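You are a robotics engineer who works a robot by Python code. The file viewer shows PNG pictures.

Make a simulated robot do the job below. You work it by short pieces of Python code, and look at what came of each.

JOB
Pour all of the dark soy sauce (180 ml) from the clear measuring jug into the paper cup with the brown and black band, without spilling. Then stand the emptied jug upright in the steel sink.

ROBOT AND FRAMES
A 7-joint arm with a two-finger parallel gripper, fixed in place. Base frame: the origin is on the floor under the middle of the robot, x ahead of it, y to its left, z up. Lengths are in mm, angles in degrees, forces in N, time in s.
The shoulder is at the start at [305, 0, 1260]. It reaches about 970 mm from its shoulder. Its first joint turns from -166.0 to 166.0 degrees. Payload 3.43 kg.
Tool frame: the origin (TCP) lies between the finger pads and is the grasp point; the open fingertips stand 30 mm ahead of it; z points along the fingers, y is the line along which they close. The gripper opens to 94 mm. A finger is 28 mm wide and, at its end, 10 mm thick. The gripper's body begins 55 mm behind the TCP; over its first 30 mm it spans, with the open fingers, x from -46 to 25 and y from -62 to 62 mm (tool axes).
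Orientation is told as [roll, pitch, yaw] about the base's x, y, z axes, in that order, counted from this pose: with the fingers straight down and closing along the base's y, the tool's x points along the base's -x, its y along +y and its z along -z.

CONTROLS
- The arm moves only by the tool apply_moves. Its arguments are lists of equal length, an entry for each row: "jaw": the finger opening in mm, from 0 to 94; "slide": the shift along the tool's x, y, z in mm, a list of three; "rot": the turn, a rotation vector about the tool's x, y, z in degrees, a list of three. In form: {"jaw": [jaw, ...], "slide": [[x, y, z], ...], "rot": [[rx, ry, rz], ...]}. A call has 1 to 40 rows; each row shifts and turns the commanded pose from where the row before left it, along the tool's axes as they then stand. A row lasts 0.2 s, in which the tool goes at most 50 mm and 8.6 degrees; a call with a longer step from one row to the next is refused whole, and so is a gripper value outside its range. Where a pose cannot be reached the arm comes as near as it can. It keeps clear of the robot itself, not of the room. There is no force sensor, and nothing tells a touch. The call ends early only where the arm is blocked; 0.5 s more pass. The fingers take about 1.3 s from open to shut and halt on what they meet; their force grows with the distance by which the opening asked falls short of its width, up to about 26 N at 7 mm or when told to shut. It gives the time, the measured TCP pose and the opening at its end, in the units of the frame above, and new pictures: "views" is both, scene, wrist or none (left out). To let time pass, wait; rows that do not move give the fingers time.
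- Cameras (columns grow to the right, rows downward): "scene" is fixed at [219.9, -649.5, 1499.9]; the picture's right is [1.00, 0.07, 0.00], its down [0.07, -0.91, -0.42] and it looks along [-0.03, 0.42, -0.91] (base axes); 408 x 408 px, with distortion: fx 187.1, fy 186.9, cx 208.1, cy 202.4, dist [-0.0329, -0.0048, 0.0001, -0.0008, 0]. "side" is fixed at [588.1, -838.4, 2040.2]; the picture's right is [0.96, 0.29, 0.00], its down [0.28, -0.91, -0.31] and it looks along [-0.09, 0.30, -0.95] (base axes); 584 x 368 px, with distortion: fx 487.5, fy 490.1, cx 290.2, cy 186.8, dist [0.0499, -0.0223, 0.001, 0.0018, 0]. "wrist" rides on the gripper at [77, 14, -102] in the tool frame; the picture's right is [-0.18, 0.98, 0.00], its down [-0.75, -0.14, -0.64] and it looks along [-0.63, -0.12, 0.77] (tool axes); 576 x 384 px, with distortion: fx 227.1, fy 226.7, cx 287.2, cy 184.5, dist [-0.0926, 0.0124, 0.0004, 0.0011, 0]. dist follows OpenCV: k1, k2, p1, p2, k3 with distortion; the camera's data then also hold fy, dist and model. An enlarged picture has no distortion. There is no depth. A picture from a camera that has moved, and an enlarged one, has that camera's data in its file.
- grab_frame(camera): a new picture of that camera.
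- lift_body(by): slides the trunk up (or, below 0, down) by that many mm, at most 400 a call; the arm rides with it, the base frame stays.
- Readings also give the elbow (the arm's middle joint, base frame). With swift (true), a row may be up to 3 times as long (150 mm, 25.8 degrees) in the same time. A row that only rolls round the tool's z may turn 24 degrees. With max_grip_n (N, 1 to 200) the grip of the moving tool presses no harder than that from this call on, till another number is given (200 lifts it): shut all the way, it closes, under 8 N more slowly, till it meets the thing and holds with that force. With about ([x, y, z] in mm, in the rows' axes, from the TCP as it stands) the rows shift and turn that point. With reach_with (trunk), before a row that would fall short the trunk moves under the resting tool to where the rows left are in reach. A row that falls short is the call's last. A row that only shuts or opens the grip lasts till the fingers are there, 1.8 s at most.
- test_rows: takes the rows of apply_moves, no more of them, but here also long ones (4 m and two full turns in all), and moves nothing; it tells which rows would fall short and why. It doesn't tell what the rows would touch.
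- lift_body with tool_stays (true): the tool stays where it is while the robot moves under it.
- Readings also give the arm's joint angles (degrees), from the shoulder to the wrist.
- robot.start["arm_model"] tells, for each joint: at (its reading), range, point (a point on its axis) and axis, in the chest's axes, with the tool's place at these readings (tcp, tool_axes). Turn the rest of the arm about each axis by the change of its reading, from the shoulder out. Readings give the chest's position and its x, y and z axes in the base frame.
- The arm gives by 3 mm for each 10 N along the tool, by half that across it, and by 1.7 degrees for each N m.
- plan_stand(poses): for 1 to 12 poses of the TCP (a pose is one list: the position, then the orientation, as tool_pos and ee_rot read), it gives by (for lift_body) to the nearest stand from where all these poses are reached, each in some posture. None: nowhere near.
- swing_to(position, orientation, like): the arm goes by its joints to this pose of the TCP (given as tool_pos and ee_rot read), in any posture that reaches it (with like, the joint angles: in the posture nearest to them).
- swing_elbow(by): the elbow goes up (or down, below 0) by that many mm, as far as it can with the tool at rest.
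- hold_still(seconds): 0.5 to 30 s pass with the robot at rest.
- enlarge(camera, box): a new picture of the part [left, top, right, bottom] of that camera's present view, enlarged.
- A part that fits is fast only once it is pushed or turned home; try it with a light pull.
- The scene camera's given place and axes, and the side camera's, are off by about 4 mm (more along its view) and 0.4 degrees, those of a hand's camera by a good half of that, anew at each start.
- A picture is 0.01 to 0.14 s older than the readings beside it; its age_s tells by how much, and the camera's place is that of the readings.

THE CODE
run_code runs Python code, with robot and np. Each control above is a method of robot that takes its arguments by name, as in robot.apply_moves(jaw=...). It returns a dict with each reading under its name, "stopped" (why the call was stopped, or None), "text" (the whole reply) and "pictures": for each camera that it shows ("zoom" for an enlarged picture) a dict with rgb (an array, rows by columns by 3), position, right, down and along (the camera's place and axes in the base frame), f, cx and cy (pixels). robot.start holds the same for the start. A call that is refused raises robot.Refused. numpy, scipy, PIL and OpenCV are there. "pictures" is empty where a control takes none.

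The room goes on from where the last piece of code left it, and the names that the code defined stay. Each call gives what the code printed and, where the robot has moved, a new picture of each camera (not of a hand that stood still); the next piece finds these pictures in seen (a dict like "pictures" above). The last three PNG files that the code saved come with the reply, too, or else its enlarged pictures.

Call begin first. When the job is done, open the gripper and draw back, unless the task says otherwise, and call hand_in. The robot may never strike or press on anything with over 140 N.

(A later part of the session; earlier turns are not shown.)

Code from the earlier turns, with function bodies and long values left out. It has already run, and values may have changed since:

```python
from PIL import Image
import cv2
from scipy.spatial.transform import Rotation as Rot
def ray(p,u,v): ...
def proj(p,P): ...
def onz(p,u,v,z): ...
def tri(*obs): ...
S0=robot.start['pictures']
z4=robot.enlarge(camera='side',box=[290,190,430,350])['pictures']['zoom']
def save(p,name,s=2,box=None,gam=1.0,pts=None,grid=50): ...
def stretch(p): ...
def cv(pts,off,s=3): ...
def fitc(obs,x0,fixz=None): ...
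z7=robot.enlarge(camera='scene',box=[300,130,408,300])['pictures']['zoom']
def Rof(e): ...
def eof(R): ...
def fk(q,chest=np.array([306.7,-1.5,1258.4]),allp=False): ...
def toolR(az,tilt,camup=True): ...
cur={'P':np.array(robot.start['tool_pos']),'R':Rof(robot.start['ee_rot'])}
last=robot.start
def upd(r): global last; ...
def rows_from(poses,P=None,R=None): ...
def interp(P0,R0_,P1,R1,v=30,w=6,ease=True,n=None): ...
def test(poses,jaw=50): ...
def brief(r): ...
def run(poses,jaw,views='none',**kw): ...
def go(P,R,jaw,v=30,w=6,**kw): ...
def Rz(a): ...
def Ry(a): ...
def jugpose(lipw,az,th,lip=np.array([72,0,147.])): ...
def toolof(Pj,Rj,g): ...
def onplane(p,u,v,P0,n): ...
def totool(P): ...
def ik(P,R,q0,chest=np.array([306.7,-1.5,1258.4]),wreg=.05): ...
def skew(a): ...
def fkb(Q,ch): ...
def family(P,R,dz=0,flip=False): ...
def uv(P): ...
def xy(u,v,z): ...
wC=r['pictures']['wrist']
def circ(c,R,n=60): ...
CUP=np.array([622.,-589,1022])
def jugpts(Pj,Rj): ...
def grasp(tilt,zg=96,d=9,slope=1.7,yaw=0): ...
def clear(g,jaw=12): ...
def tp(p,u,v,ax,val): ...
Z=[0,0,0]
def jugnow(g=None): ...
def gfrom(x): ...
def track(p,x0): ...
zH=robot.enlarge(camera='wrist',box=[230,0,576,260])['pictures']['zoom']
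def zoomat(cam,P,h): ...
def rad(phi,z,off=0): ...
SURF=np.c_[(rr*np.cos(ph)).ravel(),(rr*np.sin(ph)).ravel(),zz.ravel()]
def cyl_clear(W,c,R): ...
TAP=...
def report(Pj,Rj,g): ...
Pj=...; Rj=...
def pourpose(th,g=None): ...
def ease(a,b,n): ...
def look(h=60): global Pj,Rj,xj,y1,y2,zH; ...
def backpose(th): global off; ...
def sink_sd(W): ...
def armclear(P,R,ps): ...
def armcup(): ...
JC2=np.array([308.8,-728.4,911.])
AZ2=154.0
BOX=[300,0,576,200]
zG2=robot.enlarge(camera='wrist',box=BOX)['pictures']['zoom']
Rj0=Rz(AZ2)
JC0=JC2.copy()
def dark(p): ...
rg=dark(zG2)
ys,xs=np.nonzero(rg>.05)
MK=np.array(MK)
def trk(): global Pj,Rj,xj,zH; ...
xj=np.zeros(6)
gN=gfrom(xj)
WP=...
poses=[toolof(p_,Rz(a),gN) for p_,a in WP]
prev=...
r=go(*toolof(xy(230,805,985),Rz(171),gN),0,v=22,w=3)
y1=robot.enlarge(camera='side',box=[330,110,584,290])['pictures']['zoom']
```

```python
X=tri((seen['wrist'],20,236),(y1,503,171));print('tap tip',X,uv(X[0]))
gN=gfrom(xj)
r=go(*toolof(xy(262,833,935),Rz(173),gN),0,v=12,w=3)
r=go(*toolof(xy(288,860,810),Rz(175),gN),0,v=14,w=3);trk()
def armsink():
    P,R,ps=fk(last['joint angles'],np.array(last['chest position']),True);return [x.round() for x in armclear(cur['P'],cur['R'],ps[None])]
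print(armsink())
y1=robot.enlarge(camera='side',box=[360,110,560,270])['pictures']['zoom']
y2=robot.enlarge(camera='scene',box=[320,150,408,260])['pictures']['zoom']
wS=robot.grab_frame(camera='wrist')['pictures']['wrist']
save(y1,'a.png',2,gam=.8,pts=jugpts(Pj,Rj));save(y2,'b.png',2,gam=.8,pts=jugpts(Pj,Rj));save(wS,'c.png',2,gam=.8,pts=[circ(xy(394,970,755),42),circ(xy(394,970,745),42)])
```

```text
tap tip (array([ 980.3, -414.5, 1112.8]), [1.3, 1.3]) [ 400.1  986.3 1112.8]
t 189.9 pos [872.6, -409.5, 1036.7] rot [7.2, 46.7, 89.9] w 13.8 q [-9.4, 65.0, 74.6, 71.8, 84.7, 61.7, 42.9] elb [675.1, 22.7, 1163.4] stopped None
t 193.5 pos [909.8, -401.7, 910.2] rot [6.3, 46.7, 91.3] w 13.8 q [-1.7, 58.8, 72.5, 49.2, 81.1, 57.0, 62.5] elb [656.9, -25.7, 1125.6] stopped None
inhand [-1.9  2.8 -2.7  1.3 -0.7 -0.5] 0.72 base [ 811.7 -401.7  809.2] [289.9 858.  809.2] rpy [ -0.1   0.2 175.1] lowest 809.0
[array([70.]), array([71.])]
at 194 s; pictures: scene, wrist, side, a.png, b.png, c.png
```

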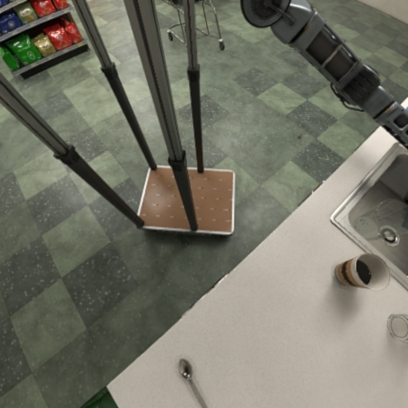

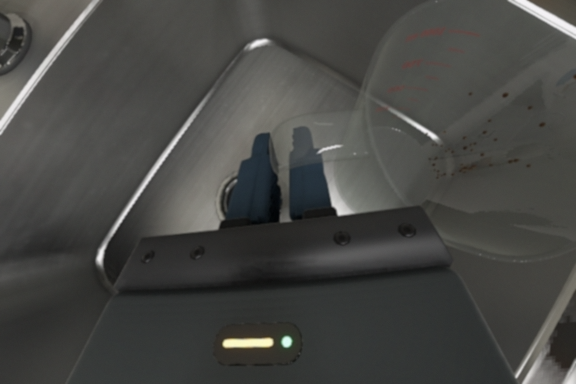

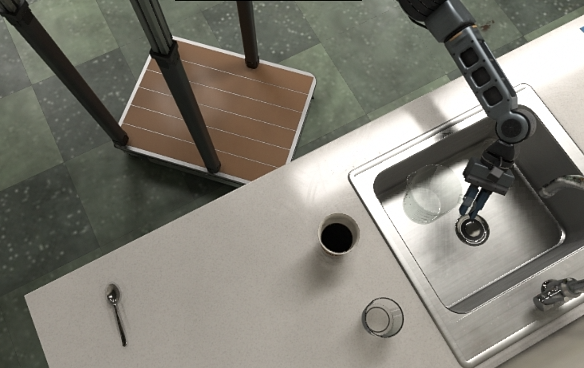

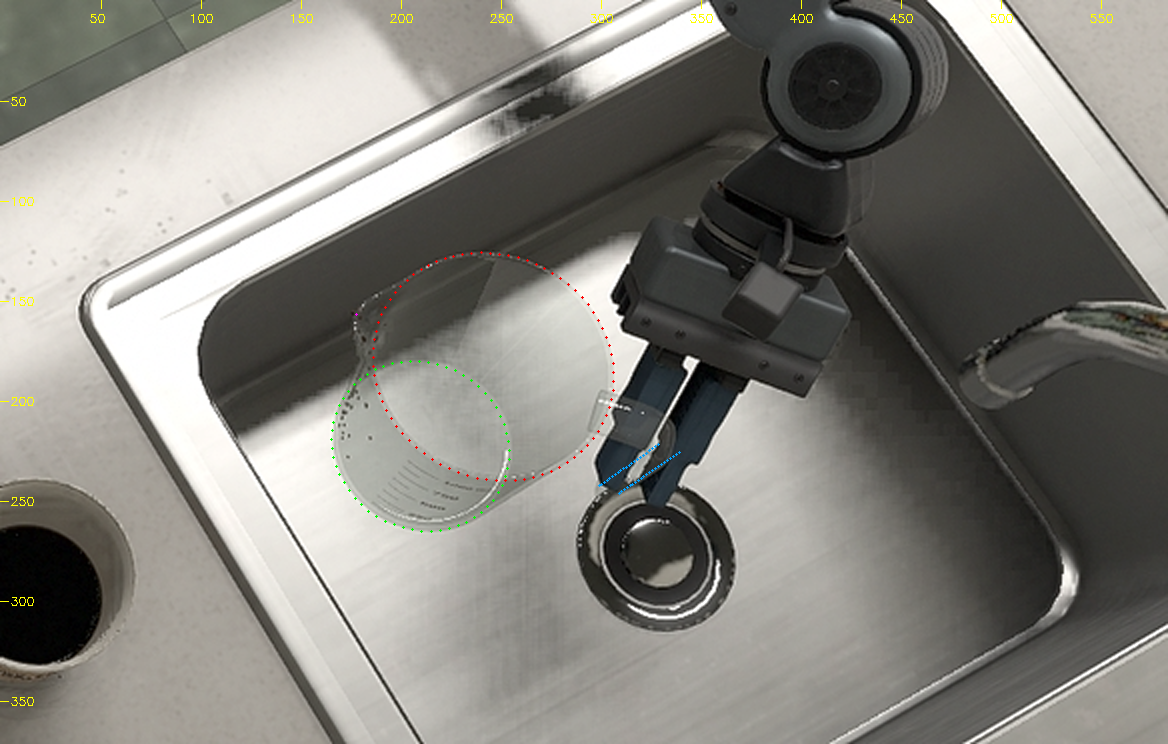

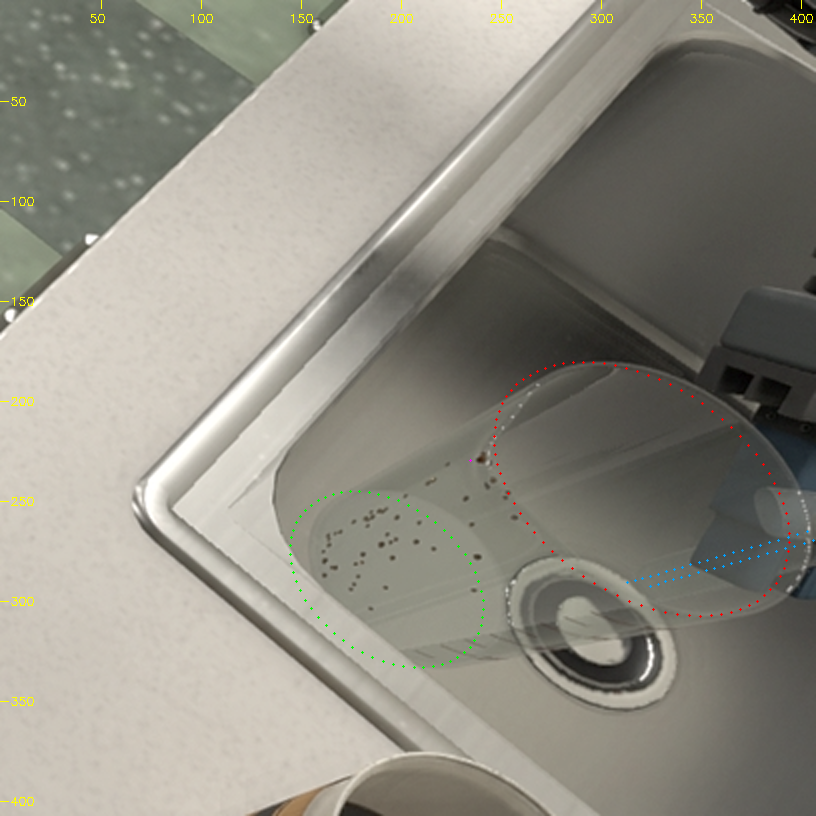

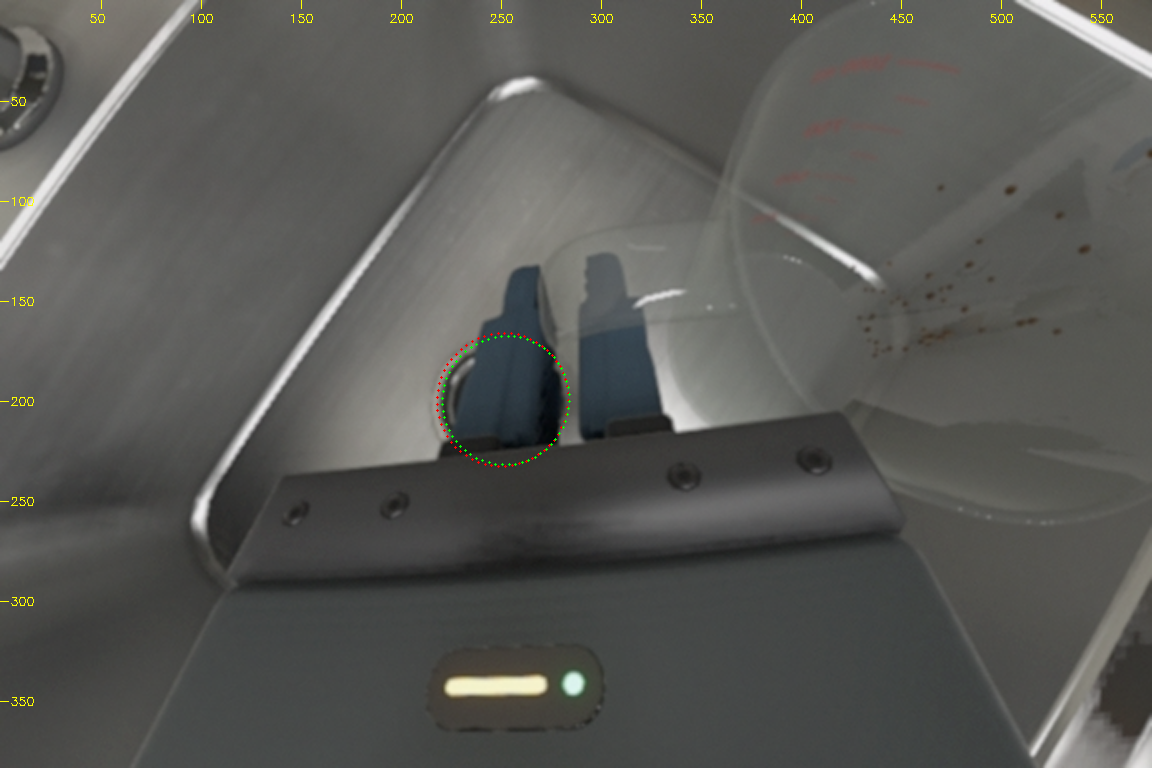

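```python
gN=gfrom(xj);x0=xj.copy()
test([toolof(xy(288,860,z),Rz(175),gN) for z in (780,760,735)],0)
P,R=toolof(xy(288,860,772),Rz(175),gN);r=go(P,R,0,v=8);trk();x0=xj.copy();print(armsink())
def step(dz,n=2):
    s=(cur['R'].T@np.array([0,0,dz/n])).tolist();r=robot.apply_moves(jaw=[0]*n,slide=[s]*n,rot=[Z]*n);upd(r);brief(r)
for i in range(8):
    step(-3.5);trk()
    if abs(xj[1]-x0[1])>.7 or np.abs(xj[:3]-x0[:3]).max()>1.5: print('touch');break
print(armsink())
y1=robot.enlarge(camera='side',box=[380,140,520,260])['pictures']['zoom']
save(y1,'a.png',2,gam=.8);save(stretch(zH),'b.png',1.5,pts=[MK[::8]@Rj.T+Pj])
```

```text
every row is in reach
t 195.4 pos [910.8, -404.5, 872.8] rot [6.7, 47.2, 91.6] w 13.8 q [2.9, 57.4, 69.9, 39.7, 78.1, 56.5, 70.6] elb [650.7, -53.1, 1117.2] stopped None
inhand [-2.1  2.8 -3.   0.9 -0.8 -0.6] 0.71 base [ 812.7 -404.6  772.1] [288.6 860.8 772.1] rpy [  0.2   0.  174.8] lowest 771.9
[array([59.]), array([98.])]
t 196.5 pos [910.1, -406.2, 868.3] rot [6.7, 47.2, 91.6] w 13.8 q [3.4, 57.3, 69.7, 38.7, 77.8, 56.4, 71.4] elb [649.7, -57.7, 1114.6] stopped None
inhand [-2.1  2.8 -3.   1.4 -1.1 -0.5] 0.7 base [ 811.6 -405.8  767.7] [287.  860.8 767.7] rpy [  0.2   0.  174.8] lowest 767.6
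t 197.1 pos [911.2, -405.7, 865.9] rot [6.7, 47.2, 91.5] w 13.8 q [3.9, 57.3, 69.4, 37.7, 77.5, 56.4, 72.2] elb [650.4, -59.9, 1118.1] stopped None
inhand [-1.9  2.8 -2.7  2.2 -1.3 -0.6] 0.69 base [ 811.8 -405.8  765.2] [287.1 861.  765.2] rpy [  0.4   0.  175. ] lowest 764.9
t 197.8 pos [910.4, -404.2, 861.3] rot [6.7, 47.2, 91.6] w 13.8 q [4.2, 57.1, 69.2, 36.9, 77.2, 56.4, 72.9] elb [649.4, -60.5, 1117.4] stopped None
inhand [-1.9  2.9 -2.7  1.1 -0.5 -0.2] 0.7 base [ 812.3 -405.3  760.9] [287.8 861.  760.9] rpy [  0.4   0.1 175.1] lowest 760.5
t 198.7 pos [910.4, -405.4, 857.4] rot [6.4, 47.2, 91.5] w 13.8 q [5.1, 57.0, 68.7, 35.2, 76.7, 56.3, 74.2] elb [648.2, -67.1, 1117.7] stopped None
inhand [-2.2  2.8 -3.   0.6 -0.7 -0.5] 0.71 base [ 813.1 -405.7  756.5] [288.  861.8 756.5] rpy [  0.1   0.2 175. ] lowest 756.3
t 199.3 pos [910.2, -405.7, 854.6] rot [6.7, 47.3, 91.7] w 13.8 q [5.4, 56.9, 68.6, 34.6, 76.6, 56.3, 74.6] elb [644.1, -69.4, 1114.2] stopped None
inhand [-1.9  2.9 -2.7  1.7 -0.4 -0.5] 0.7 base [ 811.4 -407.3  753.9] [285.8 861.8 753.9] rpy [  0.5   0.1 175.2] lowest 753.5
t 200.1 pos [909.3, -406.0, 849.3] rot [6.7, 47.3, 91.6] w 13.8 q [5.9, 56.8, 68.3, 33.6, 76.2, 56.3, 75.6] elb [644.1, -70.1, 1116.0] stopped None
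inhand [-2.1  2.8 -3.1  0.3 -0.8  0.4] 0.7 base [ 811.9 -405.9  749.6] [287.1 861.1 749.6] rpy [  0.3  -0.  174.7] lowest 749.4
t 200.9 pos [910.3, -404.9, 847.2] rot [6.7, 47.3, 91.7] w 13.8 q [6.4, 56.7, 68.0, 32.6, 75.9, 56.2, 76.3] elb [645.2, -74.7, 1116.5] stopped None
inhand [-1.9  2.8 -2.8  2.3  0.4  0.8] 0.69 base [ 810.8 -407.   748.1] [285.6 861.1 748.1] rpy [  0.5   0.  175.1] lowest 747.6
t 201.7 pos [910.0, -404.6, 842.7] rot [6.7, 47.3, 91.7] w 13.8 q [7.2, 56.8, 67.4, 30.9, 75.4, 56.4, 77.6] elb [642.7, -77.2, 1116.0] stopped None
inhand [-1.9  2.7 -3.1  2.7 -1.3 -0.1] 0.68 base [ 810.  -404.6  742.8] [286.7 858.9 742.8] rpy [  0.5  -0.1 174.8] lowest 742.3
[array([37.]), array([125.])]
at 202 s; pictures: scene, wrist, side, a.png, b.png
```

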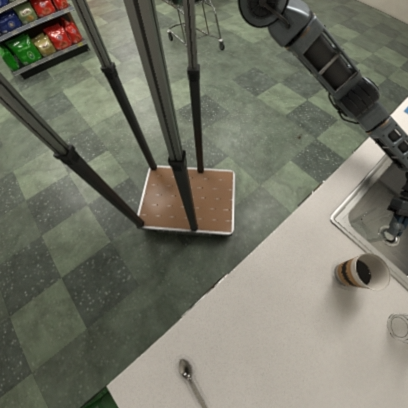

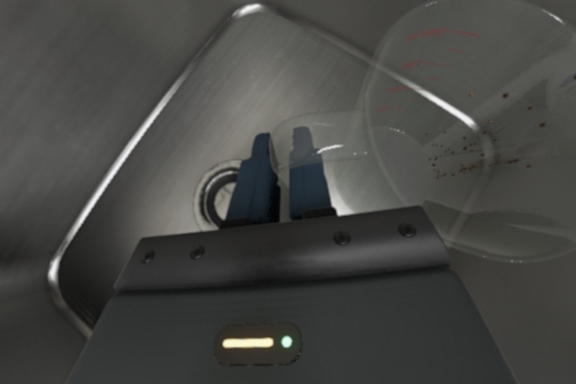

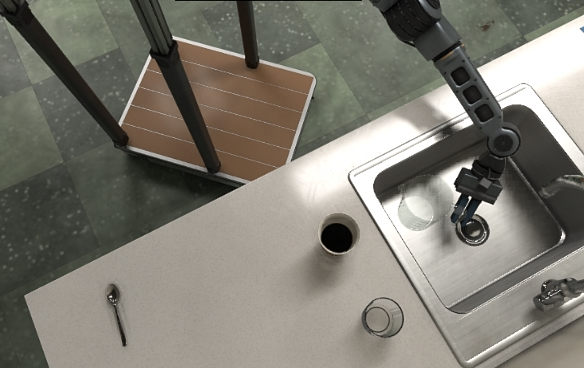

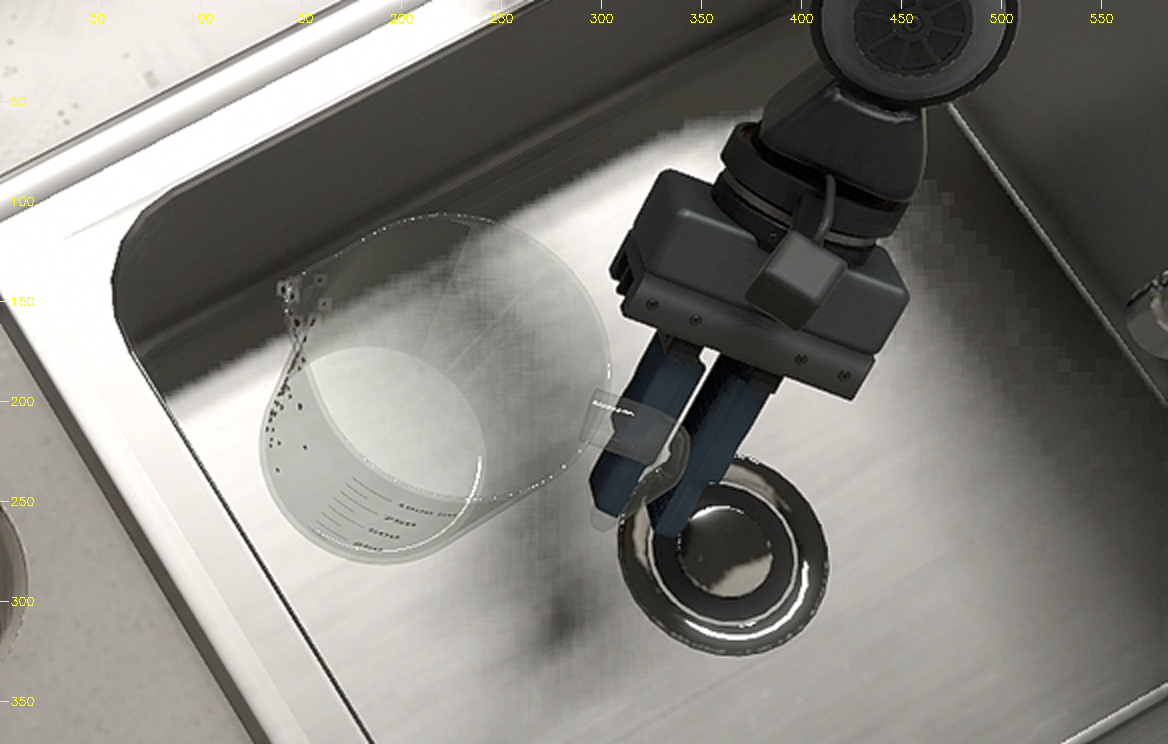

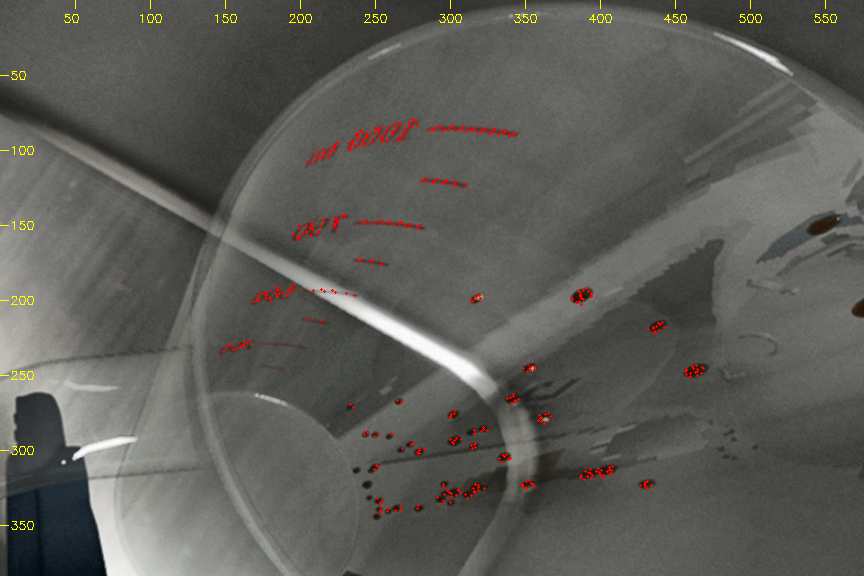

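```python
zd=robot.enlarge(camera='wrist',box=[170,140,290,250])['pictures']['zoom'];save(stretch(zd),'a.png',2)
ringS=(y1,cv([(617,550),(640,612),(700,650),(760,654),(815,615),(829,565),(810,500),(765,461)],(0,0),2))
ringC=(z7,cv([(511,480),(530,457),(560,454),(600,477),(621,520),(605,549),(570,549),(530,521)],(0,0),2))
ringW=(wC,cv([(444,222),(455,199),(475,192),(497,203),(503,225),(492,248),(472,255),(452,246)],(0,0),2))
print(fitc([ringS,ringC],[964,-408,750,43]),fitc([ringS,ringW],[964,-408,750,43]))
r=robot.lift_body(by=-50,tool_stays=True);upd(r);brief(r);print(armsink())
```

```text
(array([ 964.3, -407.5,  758.5,   45.5]), 0.78) (array([ 967. , -405.8,  749.6,   44.3]), 2.05)
t 203.1 pos [909.4, -406.1, 845.2] rot [6.6, 47.2, 91.7] w 13.8 q [0.4, 57.8, 70.4, 45.3, 80.6, 57.1, 65.8] elb [651.4, -38.3, 1068.6] stopped None
[array([33.]), array([123.])]
at 203 s; pictures: scene, wrist, side, a.png
```

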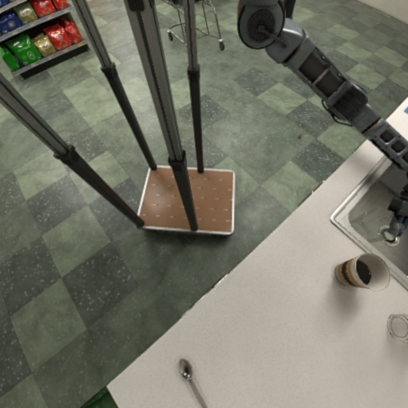

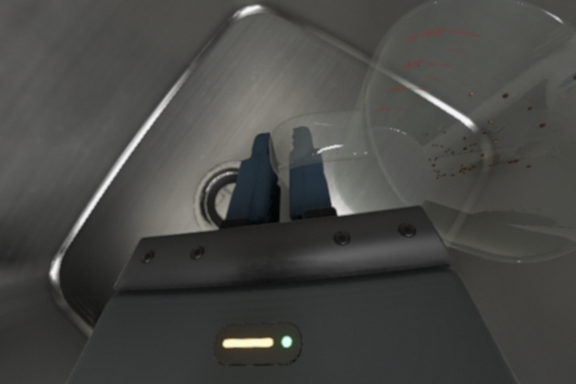

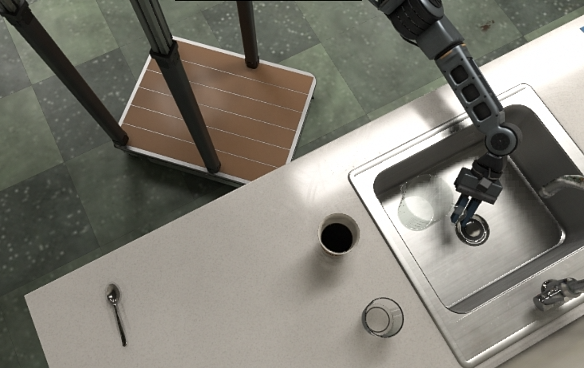

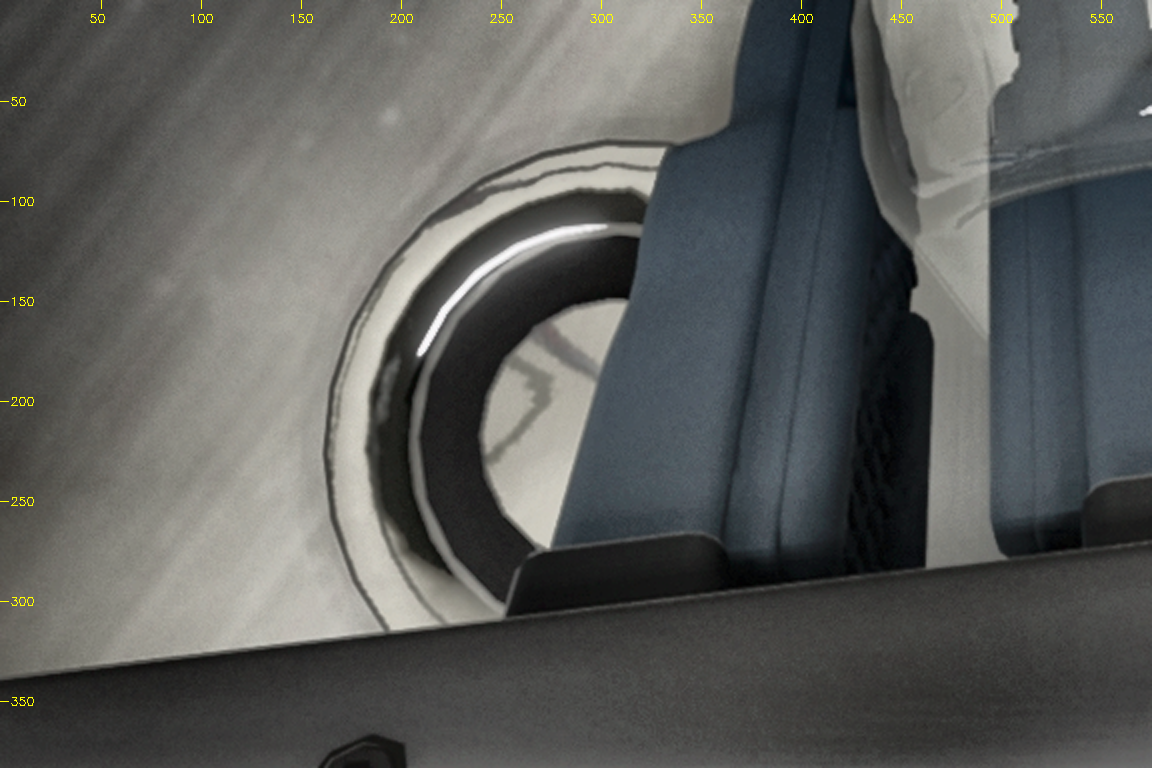

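```python
ringD=(zd,cv([(660,143),(610,141),(540,152),(470,185),(385,262),(340,360),(323,455),(335,540),(388,628)],(0,0),2))
print(fitc([ringS,ringD],[964,-408,745,45]),fitc([ringW,ringD],[964,-408,745,45]),fitc([ringS,ringW,ringD],[964,-408,745,45]))
trk();x0=xj.copy()
for i in range(7):
    step(-3);trk()
    if abs(xj[1]-x0[1])>.7 or np.abs(xj[:3]-x0[:3]).max()>1.5: print('touch');break
print(armsink())
y1=robot.enlarge(camera='side',box=[380,140,520,260])['pictures']['zoom']
save(y1,'a.png',2,gam=.8);save(stretch(zH),'b.png',1.5,pts=[MK[::8]@Rj.T+Pj])
```

```text
(array([ 967.5, -402.9,  744.6,   46.1]), 0.86) (array([ 971. , -406.9,  740. ,   43.5]), 0.82) (array([ 968.1, -405. ,  746.4,   44.1]), 1.75)
inhand [-2.1  3.  -3.1  1.3 -1.3 -0.8] 0.69 base [ 811.3 -405.9  743.9] [286.7 860.7 743.9] rpy [  0.2   0.2 174.9] lowest 743.7
t 203.7 pos [909.2, -404.4, 841.2] rot [7.0, 47.2, 91.8] w 13.7 q [1.0, 57.7, 70.1, 44.0, 80.1, 57.3, 66.7] elb [653.4, -42.5, 1067.6] stopped None
inhand [-2.4  2.7 -3.1  0.3 -1.  -0.6] 0.69 base [ 811.2 -403.6  741. ] [288.3 859.  741. ] rpy [ -0.   -0.3 174.6] lowest 740.8
t 204.5 pos [909.3, -404.2, 840.8] rot [7.0, 47.5, 91.8] w 13.7 q [0.9, 57.6, 70.0, 44.0, 80.0, 57.2, 66.9] elb [648.3, -43.5, 1067.4] stopped None
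inhand [-2.5  2.5 -2.8  1.1 -0.9 -0.6] 0.69 base [ 810.1 -404.1  741.1] [287.1 858.6 741.1] rpy [  0.1  -0.6 175. ] lowest 740.6
t 205.0 pos [911.0, -405.5, 840.6] rot [7.1, 47.5, 92.0] w 13.7 q [1.4, 57.7, 69.6, 42.9, 79.6, 57.3, 67.7] elb [650.7, -43.8, 1071.0] stopped None
inhand [-2.9  1.7 -3.   1.6 -1.7 -0.7] 0.68 base [ 810.2 -404.   742.2] [287.3 858.6 742.2] rpy [ -0.2  -1.4 174.9] lowest 741.1
touch
[array([28.]), array([126.])]
at 205 s; pictures: scene, wrist, side, a.png, b.png
```

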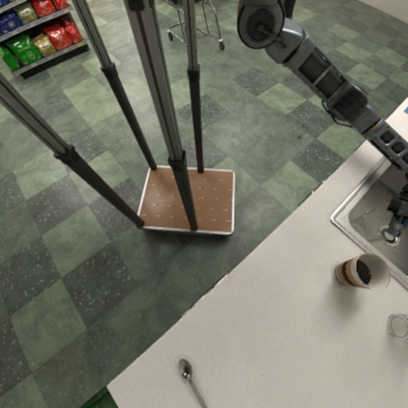

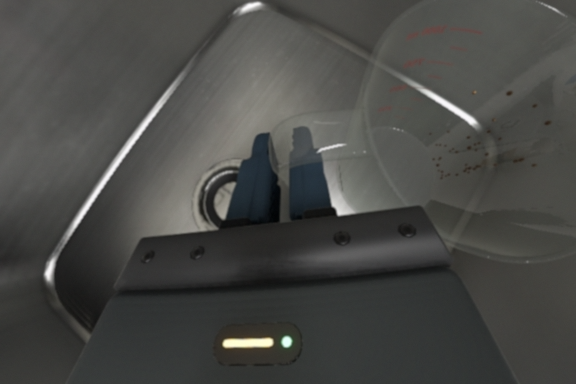

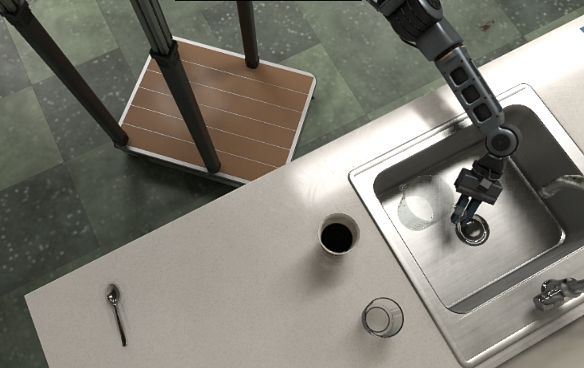

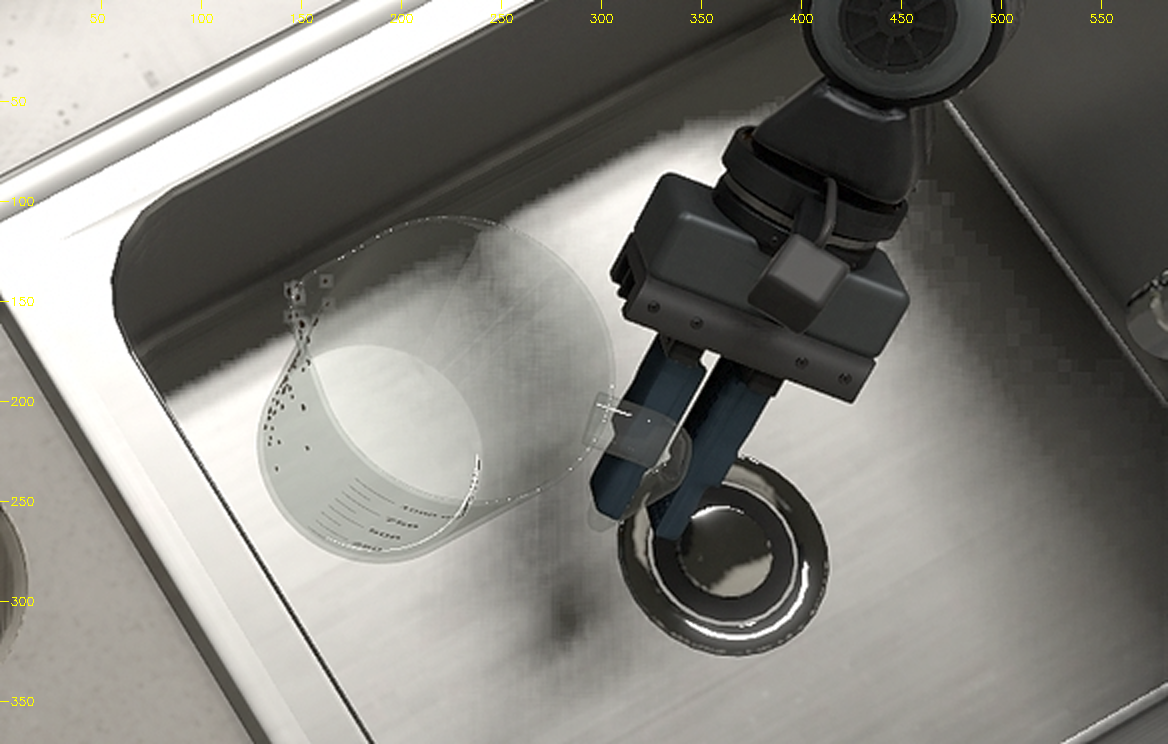

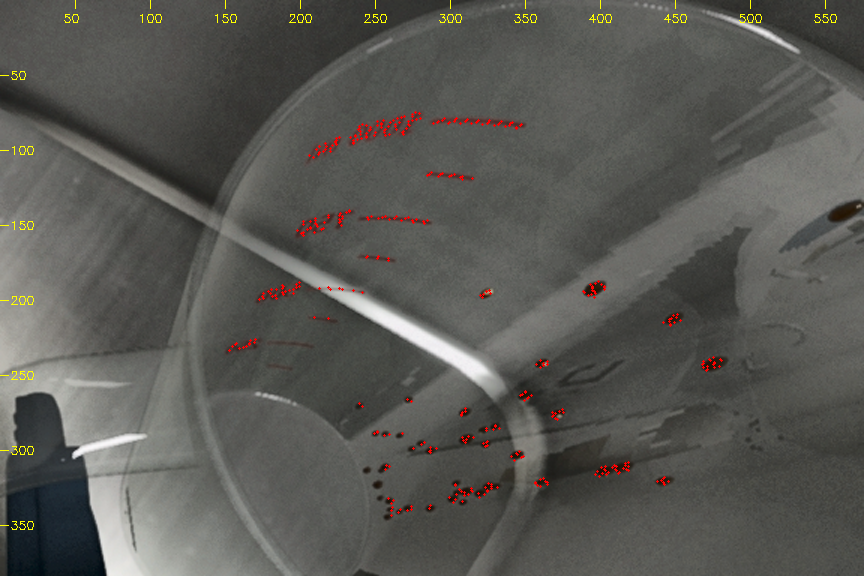

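```python
step(2)
r=robot.apply_moves(jaw=[17,22,28],slide=[Z]*3,rot=[Z]*3);upd(r);brief(r)
r=robot.hold_still(seconds=1.5);upd(r);trk()
y1=robot.enlarge(camera='side',box=[380,140,520,260])['pictures']['zoom']
save(y1,'a.png',2,gam=.8)
for s in (20,40,60,80):
    P=cur['P']-s*cur['R'][:,2];Q,m,ps=family(P,cur['R'],last['chest position'][2]-1258.4);a,tp_=armclear(P,cur['R'],ps)
    print(s,uv(P),a[[2,3,4]].round(),tp_[3].round(),clear((Rj.T@(P-Pj),Rj.T@cur['R']),28))
```

```text
t 205.5 pos [910.7, -405.7, 840.6] rot [6.9, 47.4, 91.9] w 13.7 q [1.3, 57.7, 69.7, 43.2, 79.7, 57.2, 67.5] elb [650.7, -43.8, 1071.0] stopped None
t 206.7 pos [910.1, -404.2, 837.2] rot [6.8, 47.0, 91.8] w 28.3 q [1.3, 57.6, 70.1, 43.5, 80.2, 56.9, 67.0] elb [653.2, -47.5, 1068.4] stopped None
inhand [-1.7  2.1 -3.   2.6 -0.1  1.3] 0.67 base [ 809.1 -405.1  740. ] [285.7 858.6 740. ] rpy [  0.4  -0.8 174.9] lowest 739.2
20 [369.4 920.4 850.8] [30. 32. 33.] 121.0 [np.float64(23.1), np.float64(12.0)]
40 [381.1 911.5 864.4] [38. 39. 40.] 116.0 [np.float64(40.2), np.float64(15.0)]
60 [392.8 902.5 877.9] [39. 39. 39.] 114.0 [np.float64(58.3), np.float64(20.8)]
80 [404.5 893.6 891.5] [32. 32. 32.] 114.0 [np.float64(76.9), np.float64(25.2)]
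at 208 s; pictures: scene, wrist, side, a.png
```

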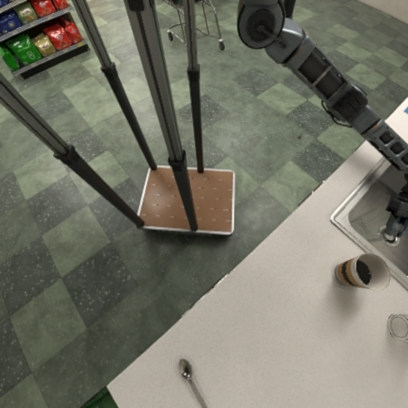

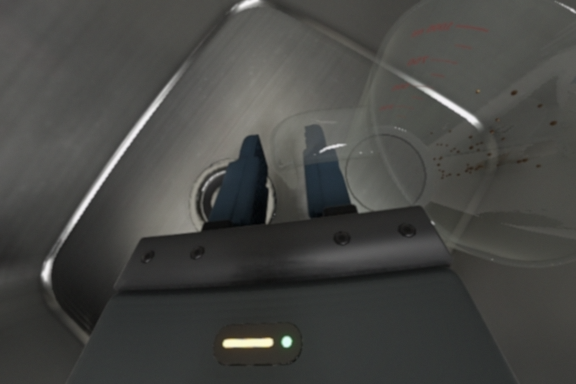

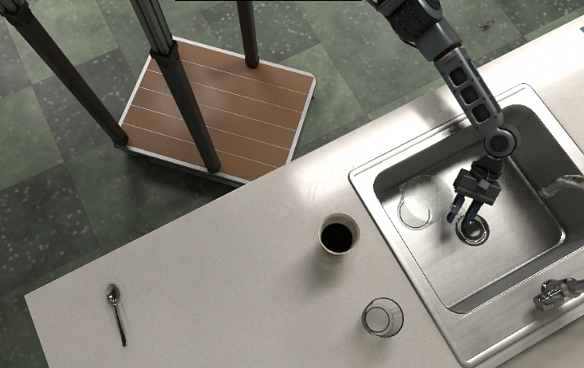

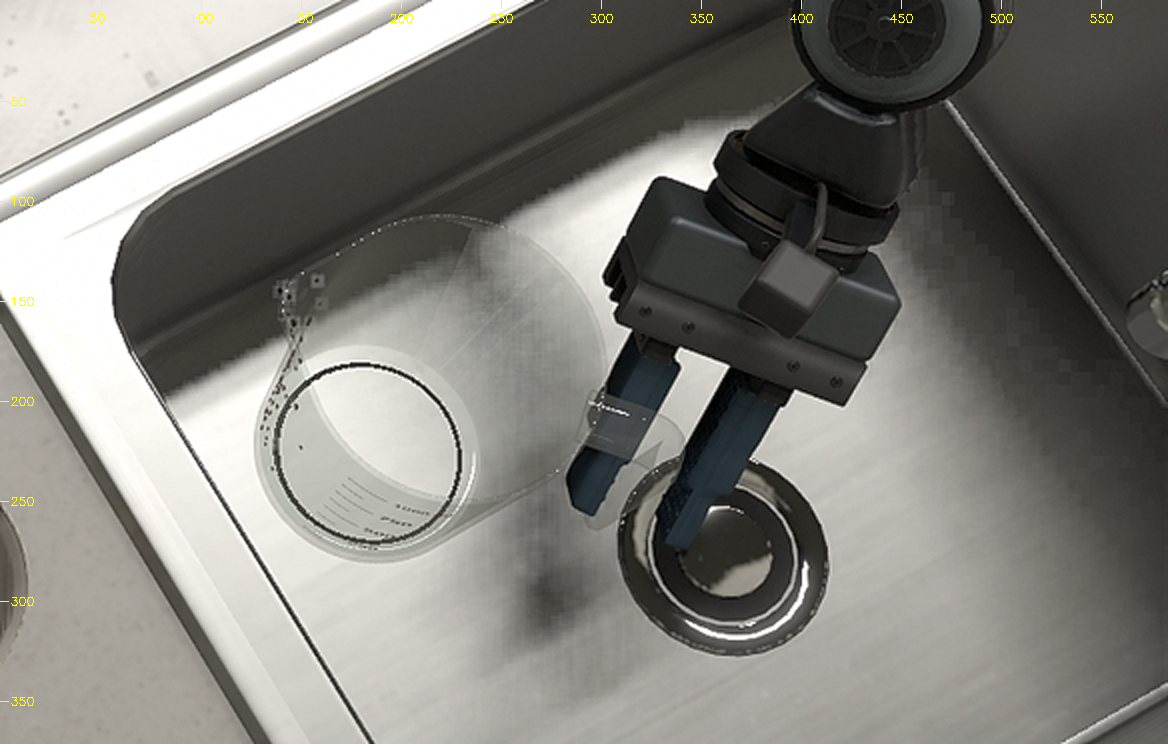

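```python
JS=(Pj.copy(),Rj.copy())
r=go(cur['P']-80*cur['R'][:,2],cur['R'],28,v=9);print(armsink())
P1=cur['P']+xy(-15,-25,90);P2=P1+xy(-90,-110,170);R=cur['R'].copy()
for P in (P1,(P1+P2)/2,P2):
    Q,m,ps=family(P,R,last['chest position'][2]-1258.4);a,tp_=armclear(P,R,ps);print(uv(P),a[[2,3,4]].round(),tp_[3].round())
r=go(P1,R,28,v=15);print(armsink())
r=go(P2,R,94,v=25);print(armsink())
r=robot.hold_still(seconds=2);upd(r)
y1=robot.enlarge(camera='side',box=[290,150,500,300])['pictures']['zoom']
y2=robot.enlarge(camera='scene',box=[310,170,408,320])['pictures']['zoom']
y3=robot.enlarge(camera='side',box=[300,200,380,275])['pictures']['zoom']
save(y1,'a.png',2,gam=.8);save(y2,'b.png',2,gam=.8);save(y3,'c.png',2,gam=.7)
```

```text
t 211.1 pos [917.7, -346.0, 892.1] rot [6.8, 46.9, 92.0] w 28.3 q [-10.6, 59.0, 73.1, 58.2, 82.5, 61.5, 59.6] elb [656.9, 29.7, 1074.3] stopped None
[array([32.]), array([114.])]
[389.3 868.6 982.1] [73. 73. 73.] 93.0
[ 344.3  813.6 1067.1] [136. 136. 136.] 132.0
[ 299.3  758.6 1152.1] [211. 211. 211.] 192.0
t 213.4 pos [888.5, -337.7, 982.6] rot [6.9, 47.0, 91.8] w 28.3 q [-17.8, 63.2, 74.9, 76.0, 84.7, 63.8, 44.7] elb [663.1, 74.1, 1099.1] stopped None
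[array([73.]), array([94.])]
t 217.1 pos [749.3, -326.3, 1150.7] rot [7.1, 47.0, 92.1] w 93.8 q [-26.9, 72.2, 71.8, 111.4, 86.7, 67.6, 11.6] elb [667.5, 141.4, 1162.5] stopped None
[array([210.]), array([190.])]
at 219 s; pictures: scene, wrist, side, a.png, b.png, c.png
```

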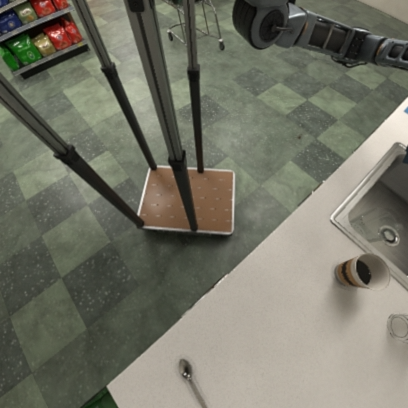

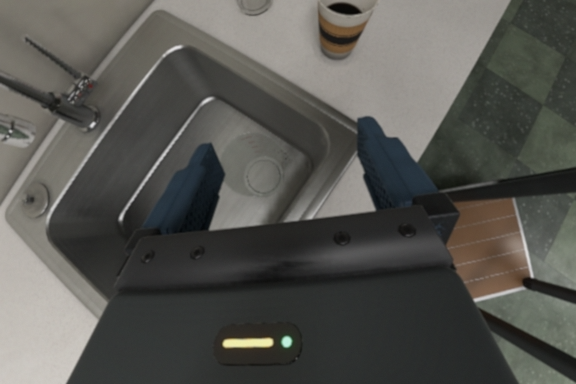

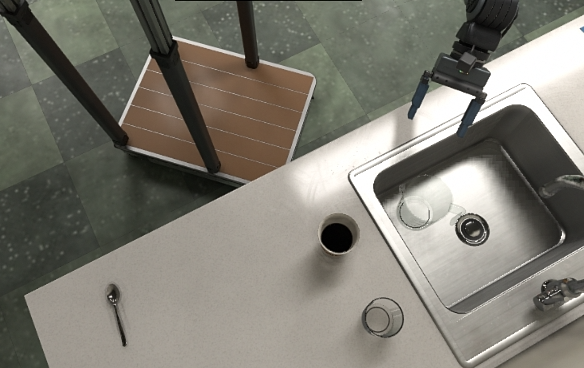

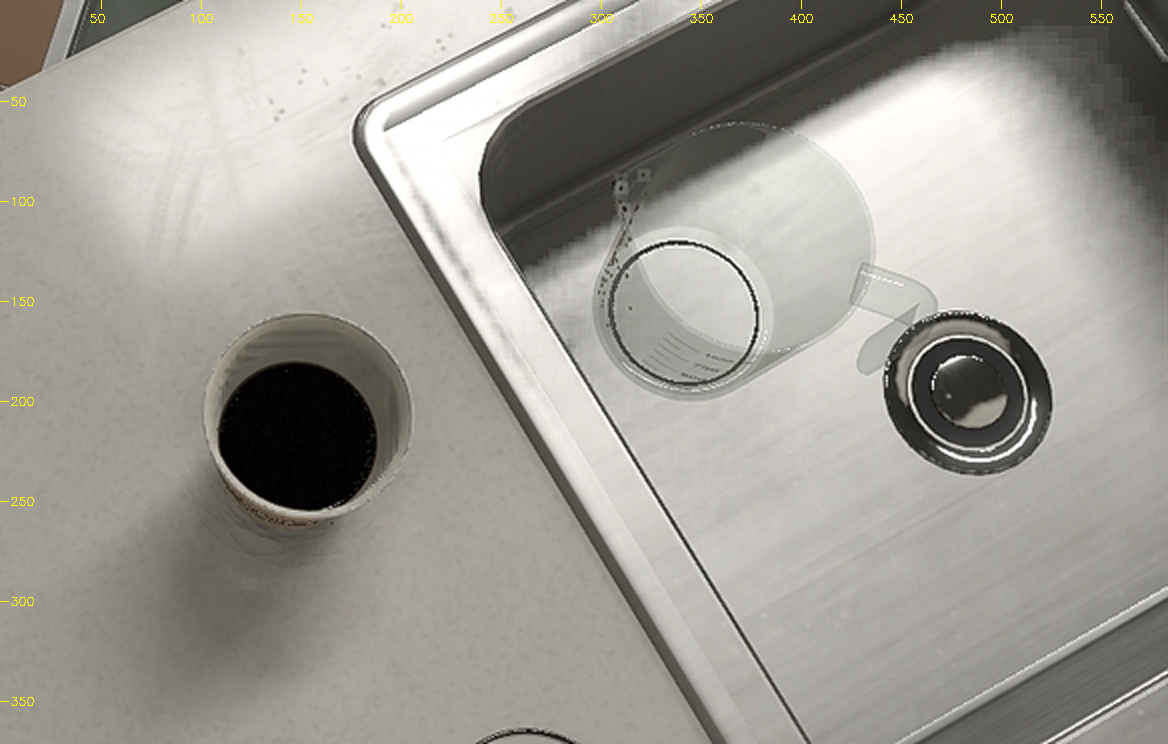

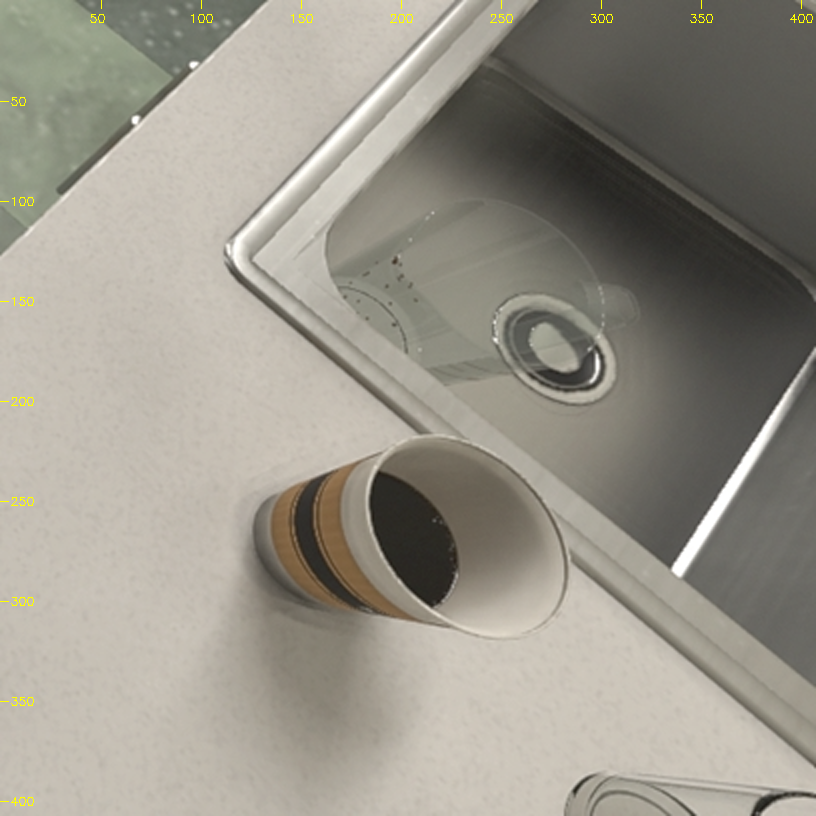

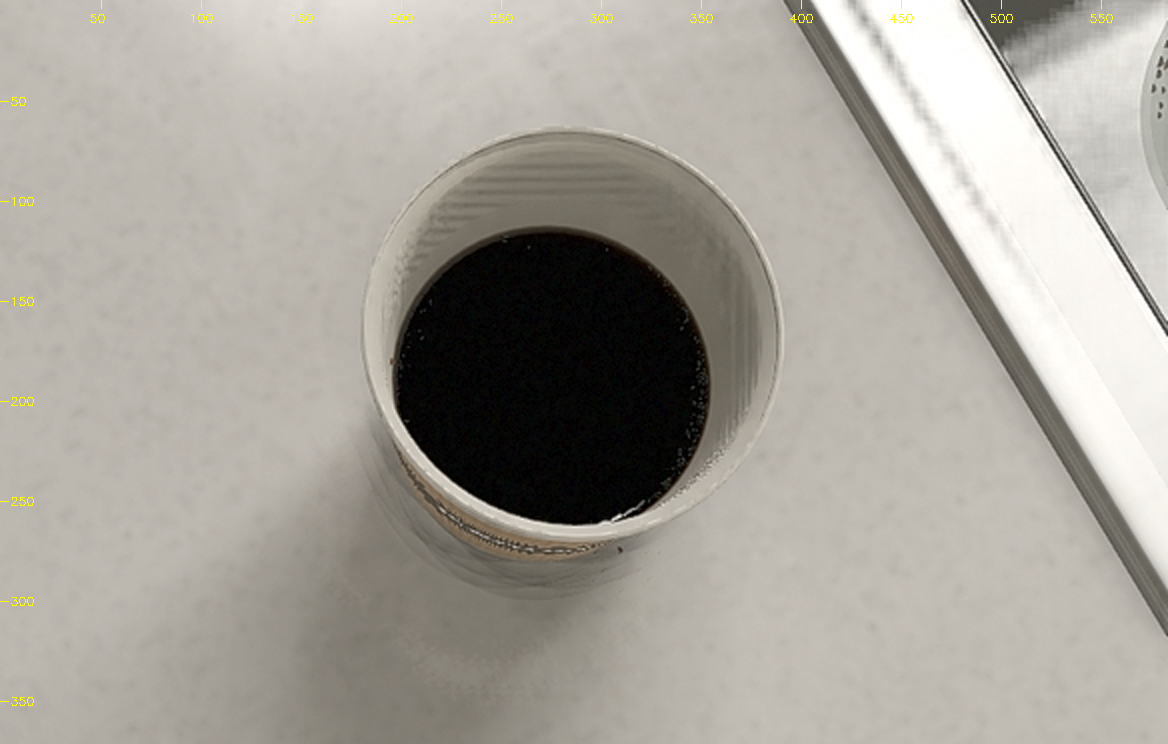

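```python
L=fitc([(y3,cv([(395,390),(420,300),(480,243),(555,226),(630,245),(690,305),(711,385),(695,455)],(0,0),2)),(y2,cv([(380,472),(420,487),(448,520),(459,565),(453,595),(440,607)],(0,0),2))],[620,-590,975,36]);print('liquid',L)
B=fitc([(z4,cv([(135,270),(160,220),(220,199),(280,222),(306,280),(295,325)],(160,30)))],[620,-590,922,29],922);print('bottom',B)
h=L[0][2]-922;a,b=B[0][3],L[0][3];print('ml ~',np.pi*h/3*(a*a+a*b+b*b)/1000)
s1=robot.grab_frame(camera='side')['pictures']['side']
d=np.abs(s1['rgb'].astype(int)-S0['side']['rgb'].astype(int)).clip(0,80)*3
Image.fromarray(d.astype(np.uint8)).resize((1168,736)).save('a.png')
zc_=robot.enlarge(camera='wrist',box=[270,0,420,100])['pictures']['zoom'];save(zc_,'b.png',1.5,gam=.8)
```

```text
liquid (array([ 620. , -589.4,  982.3,   34.7]), 0.59)
bottom (array([ 619.6, -587.8, 2180.4,   28.3]), 0.23)
ml ~ 188.24595836211262
at 219 s; pictures: a.png, b.png
```

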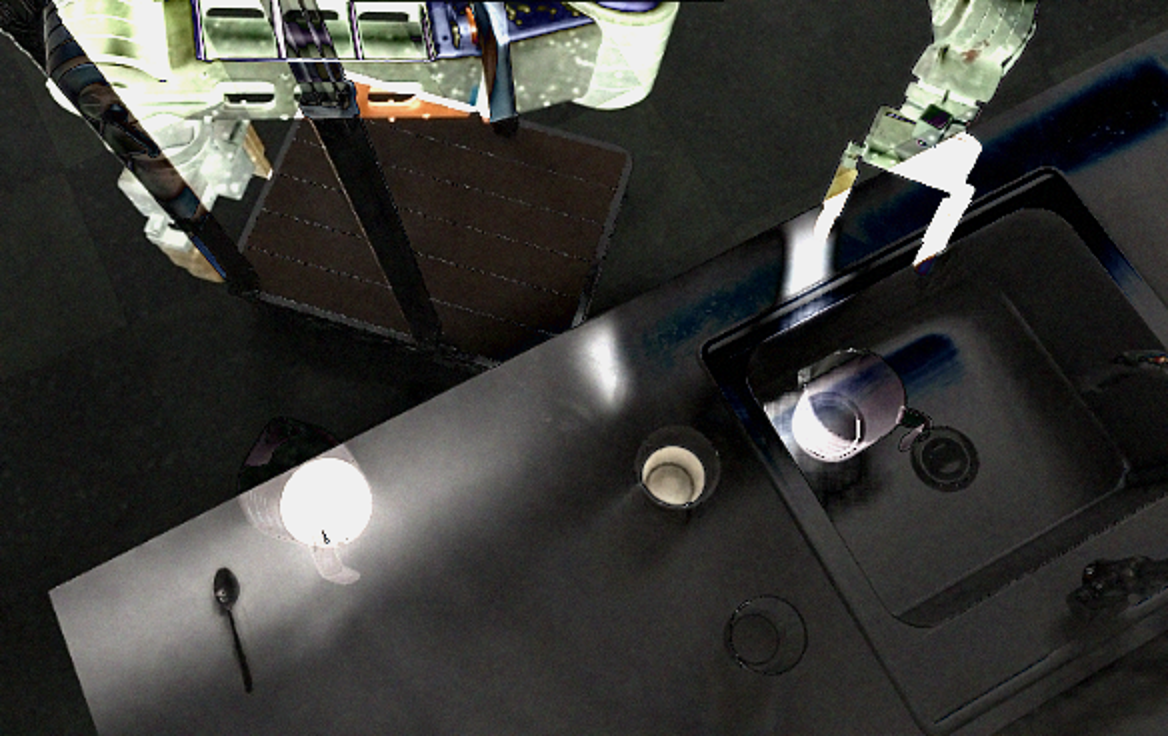

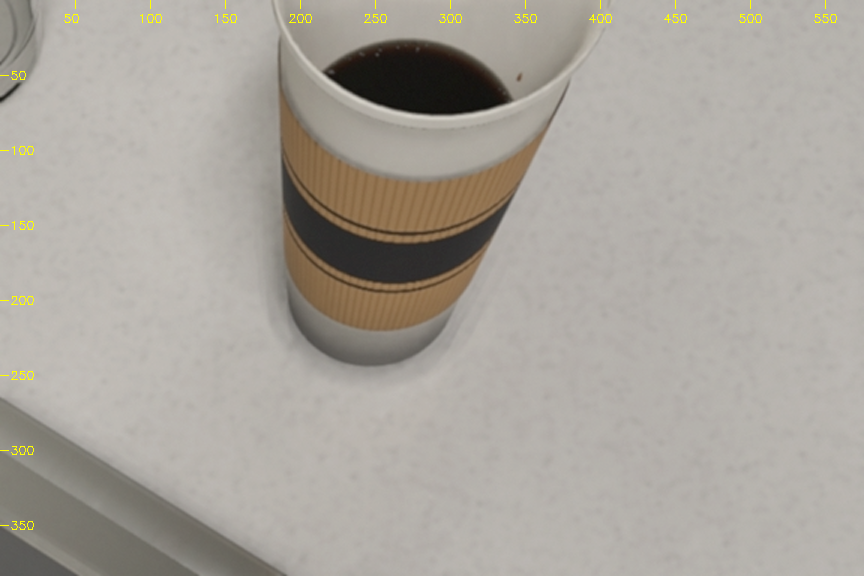

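Request:
hand_in()

```text
Handed in.
```

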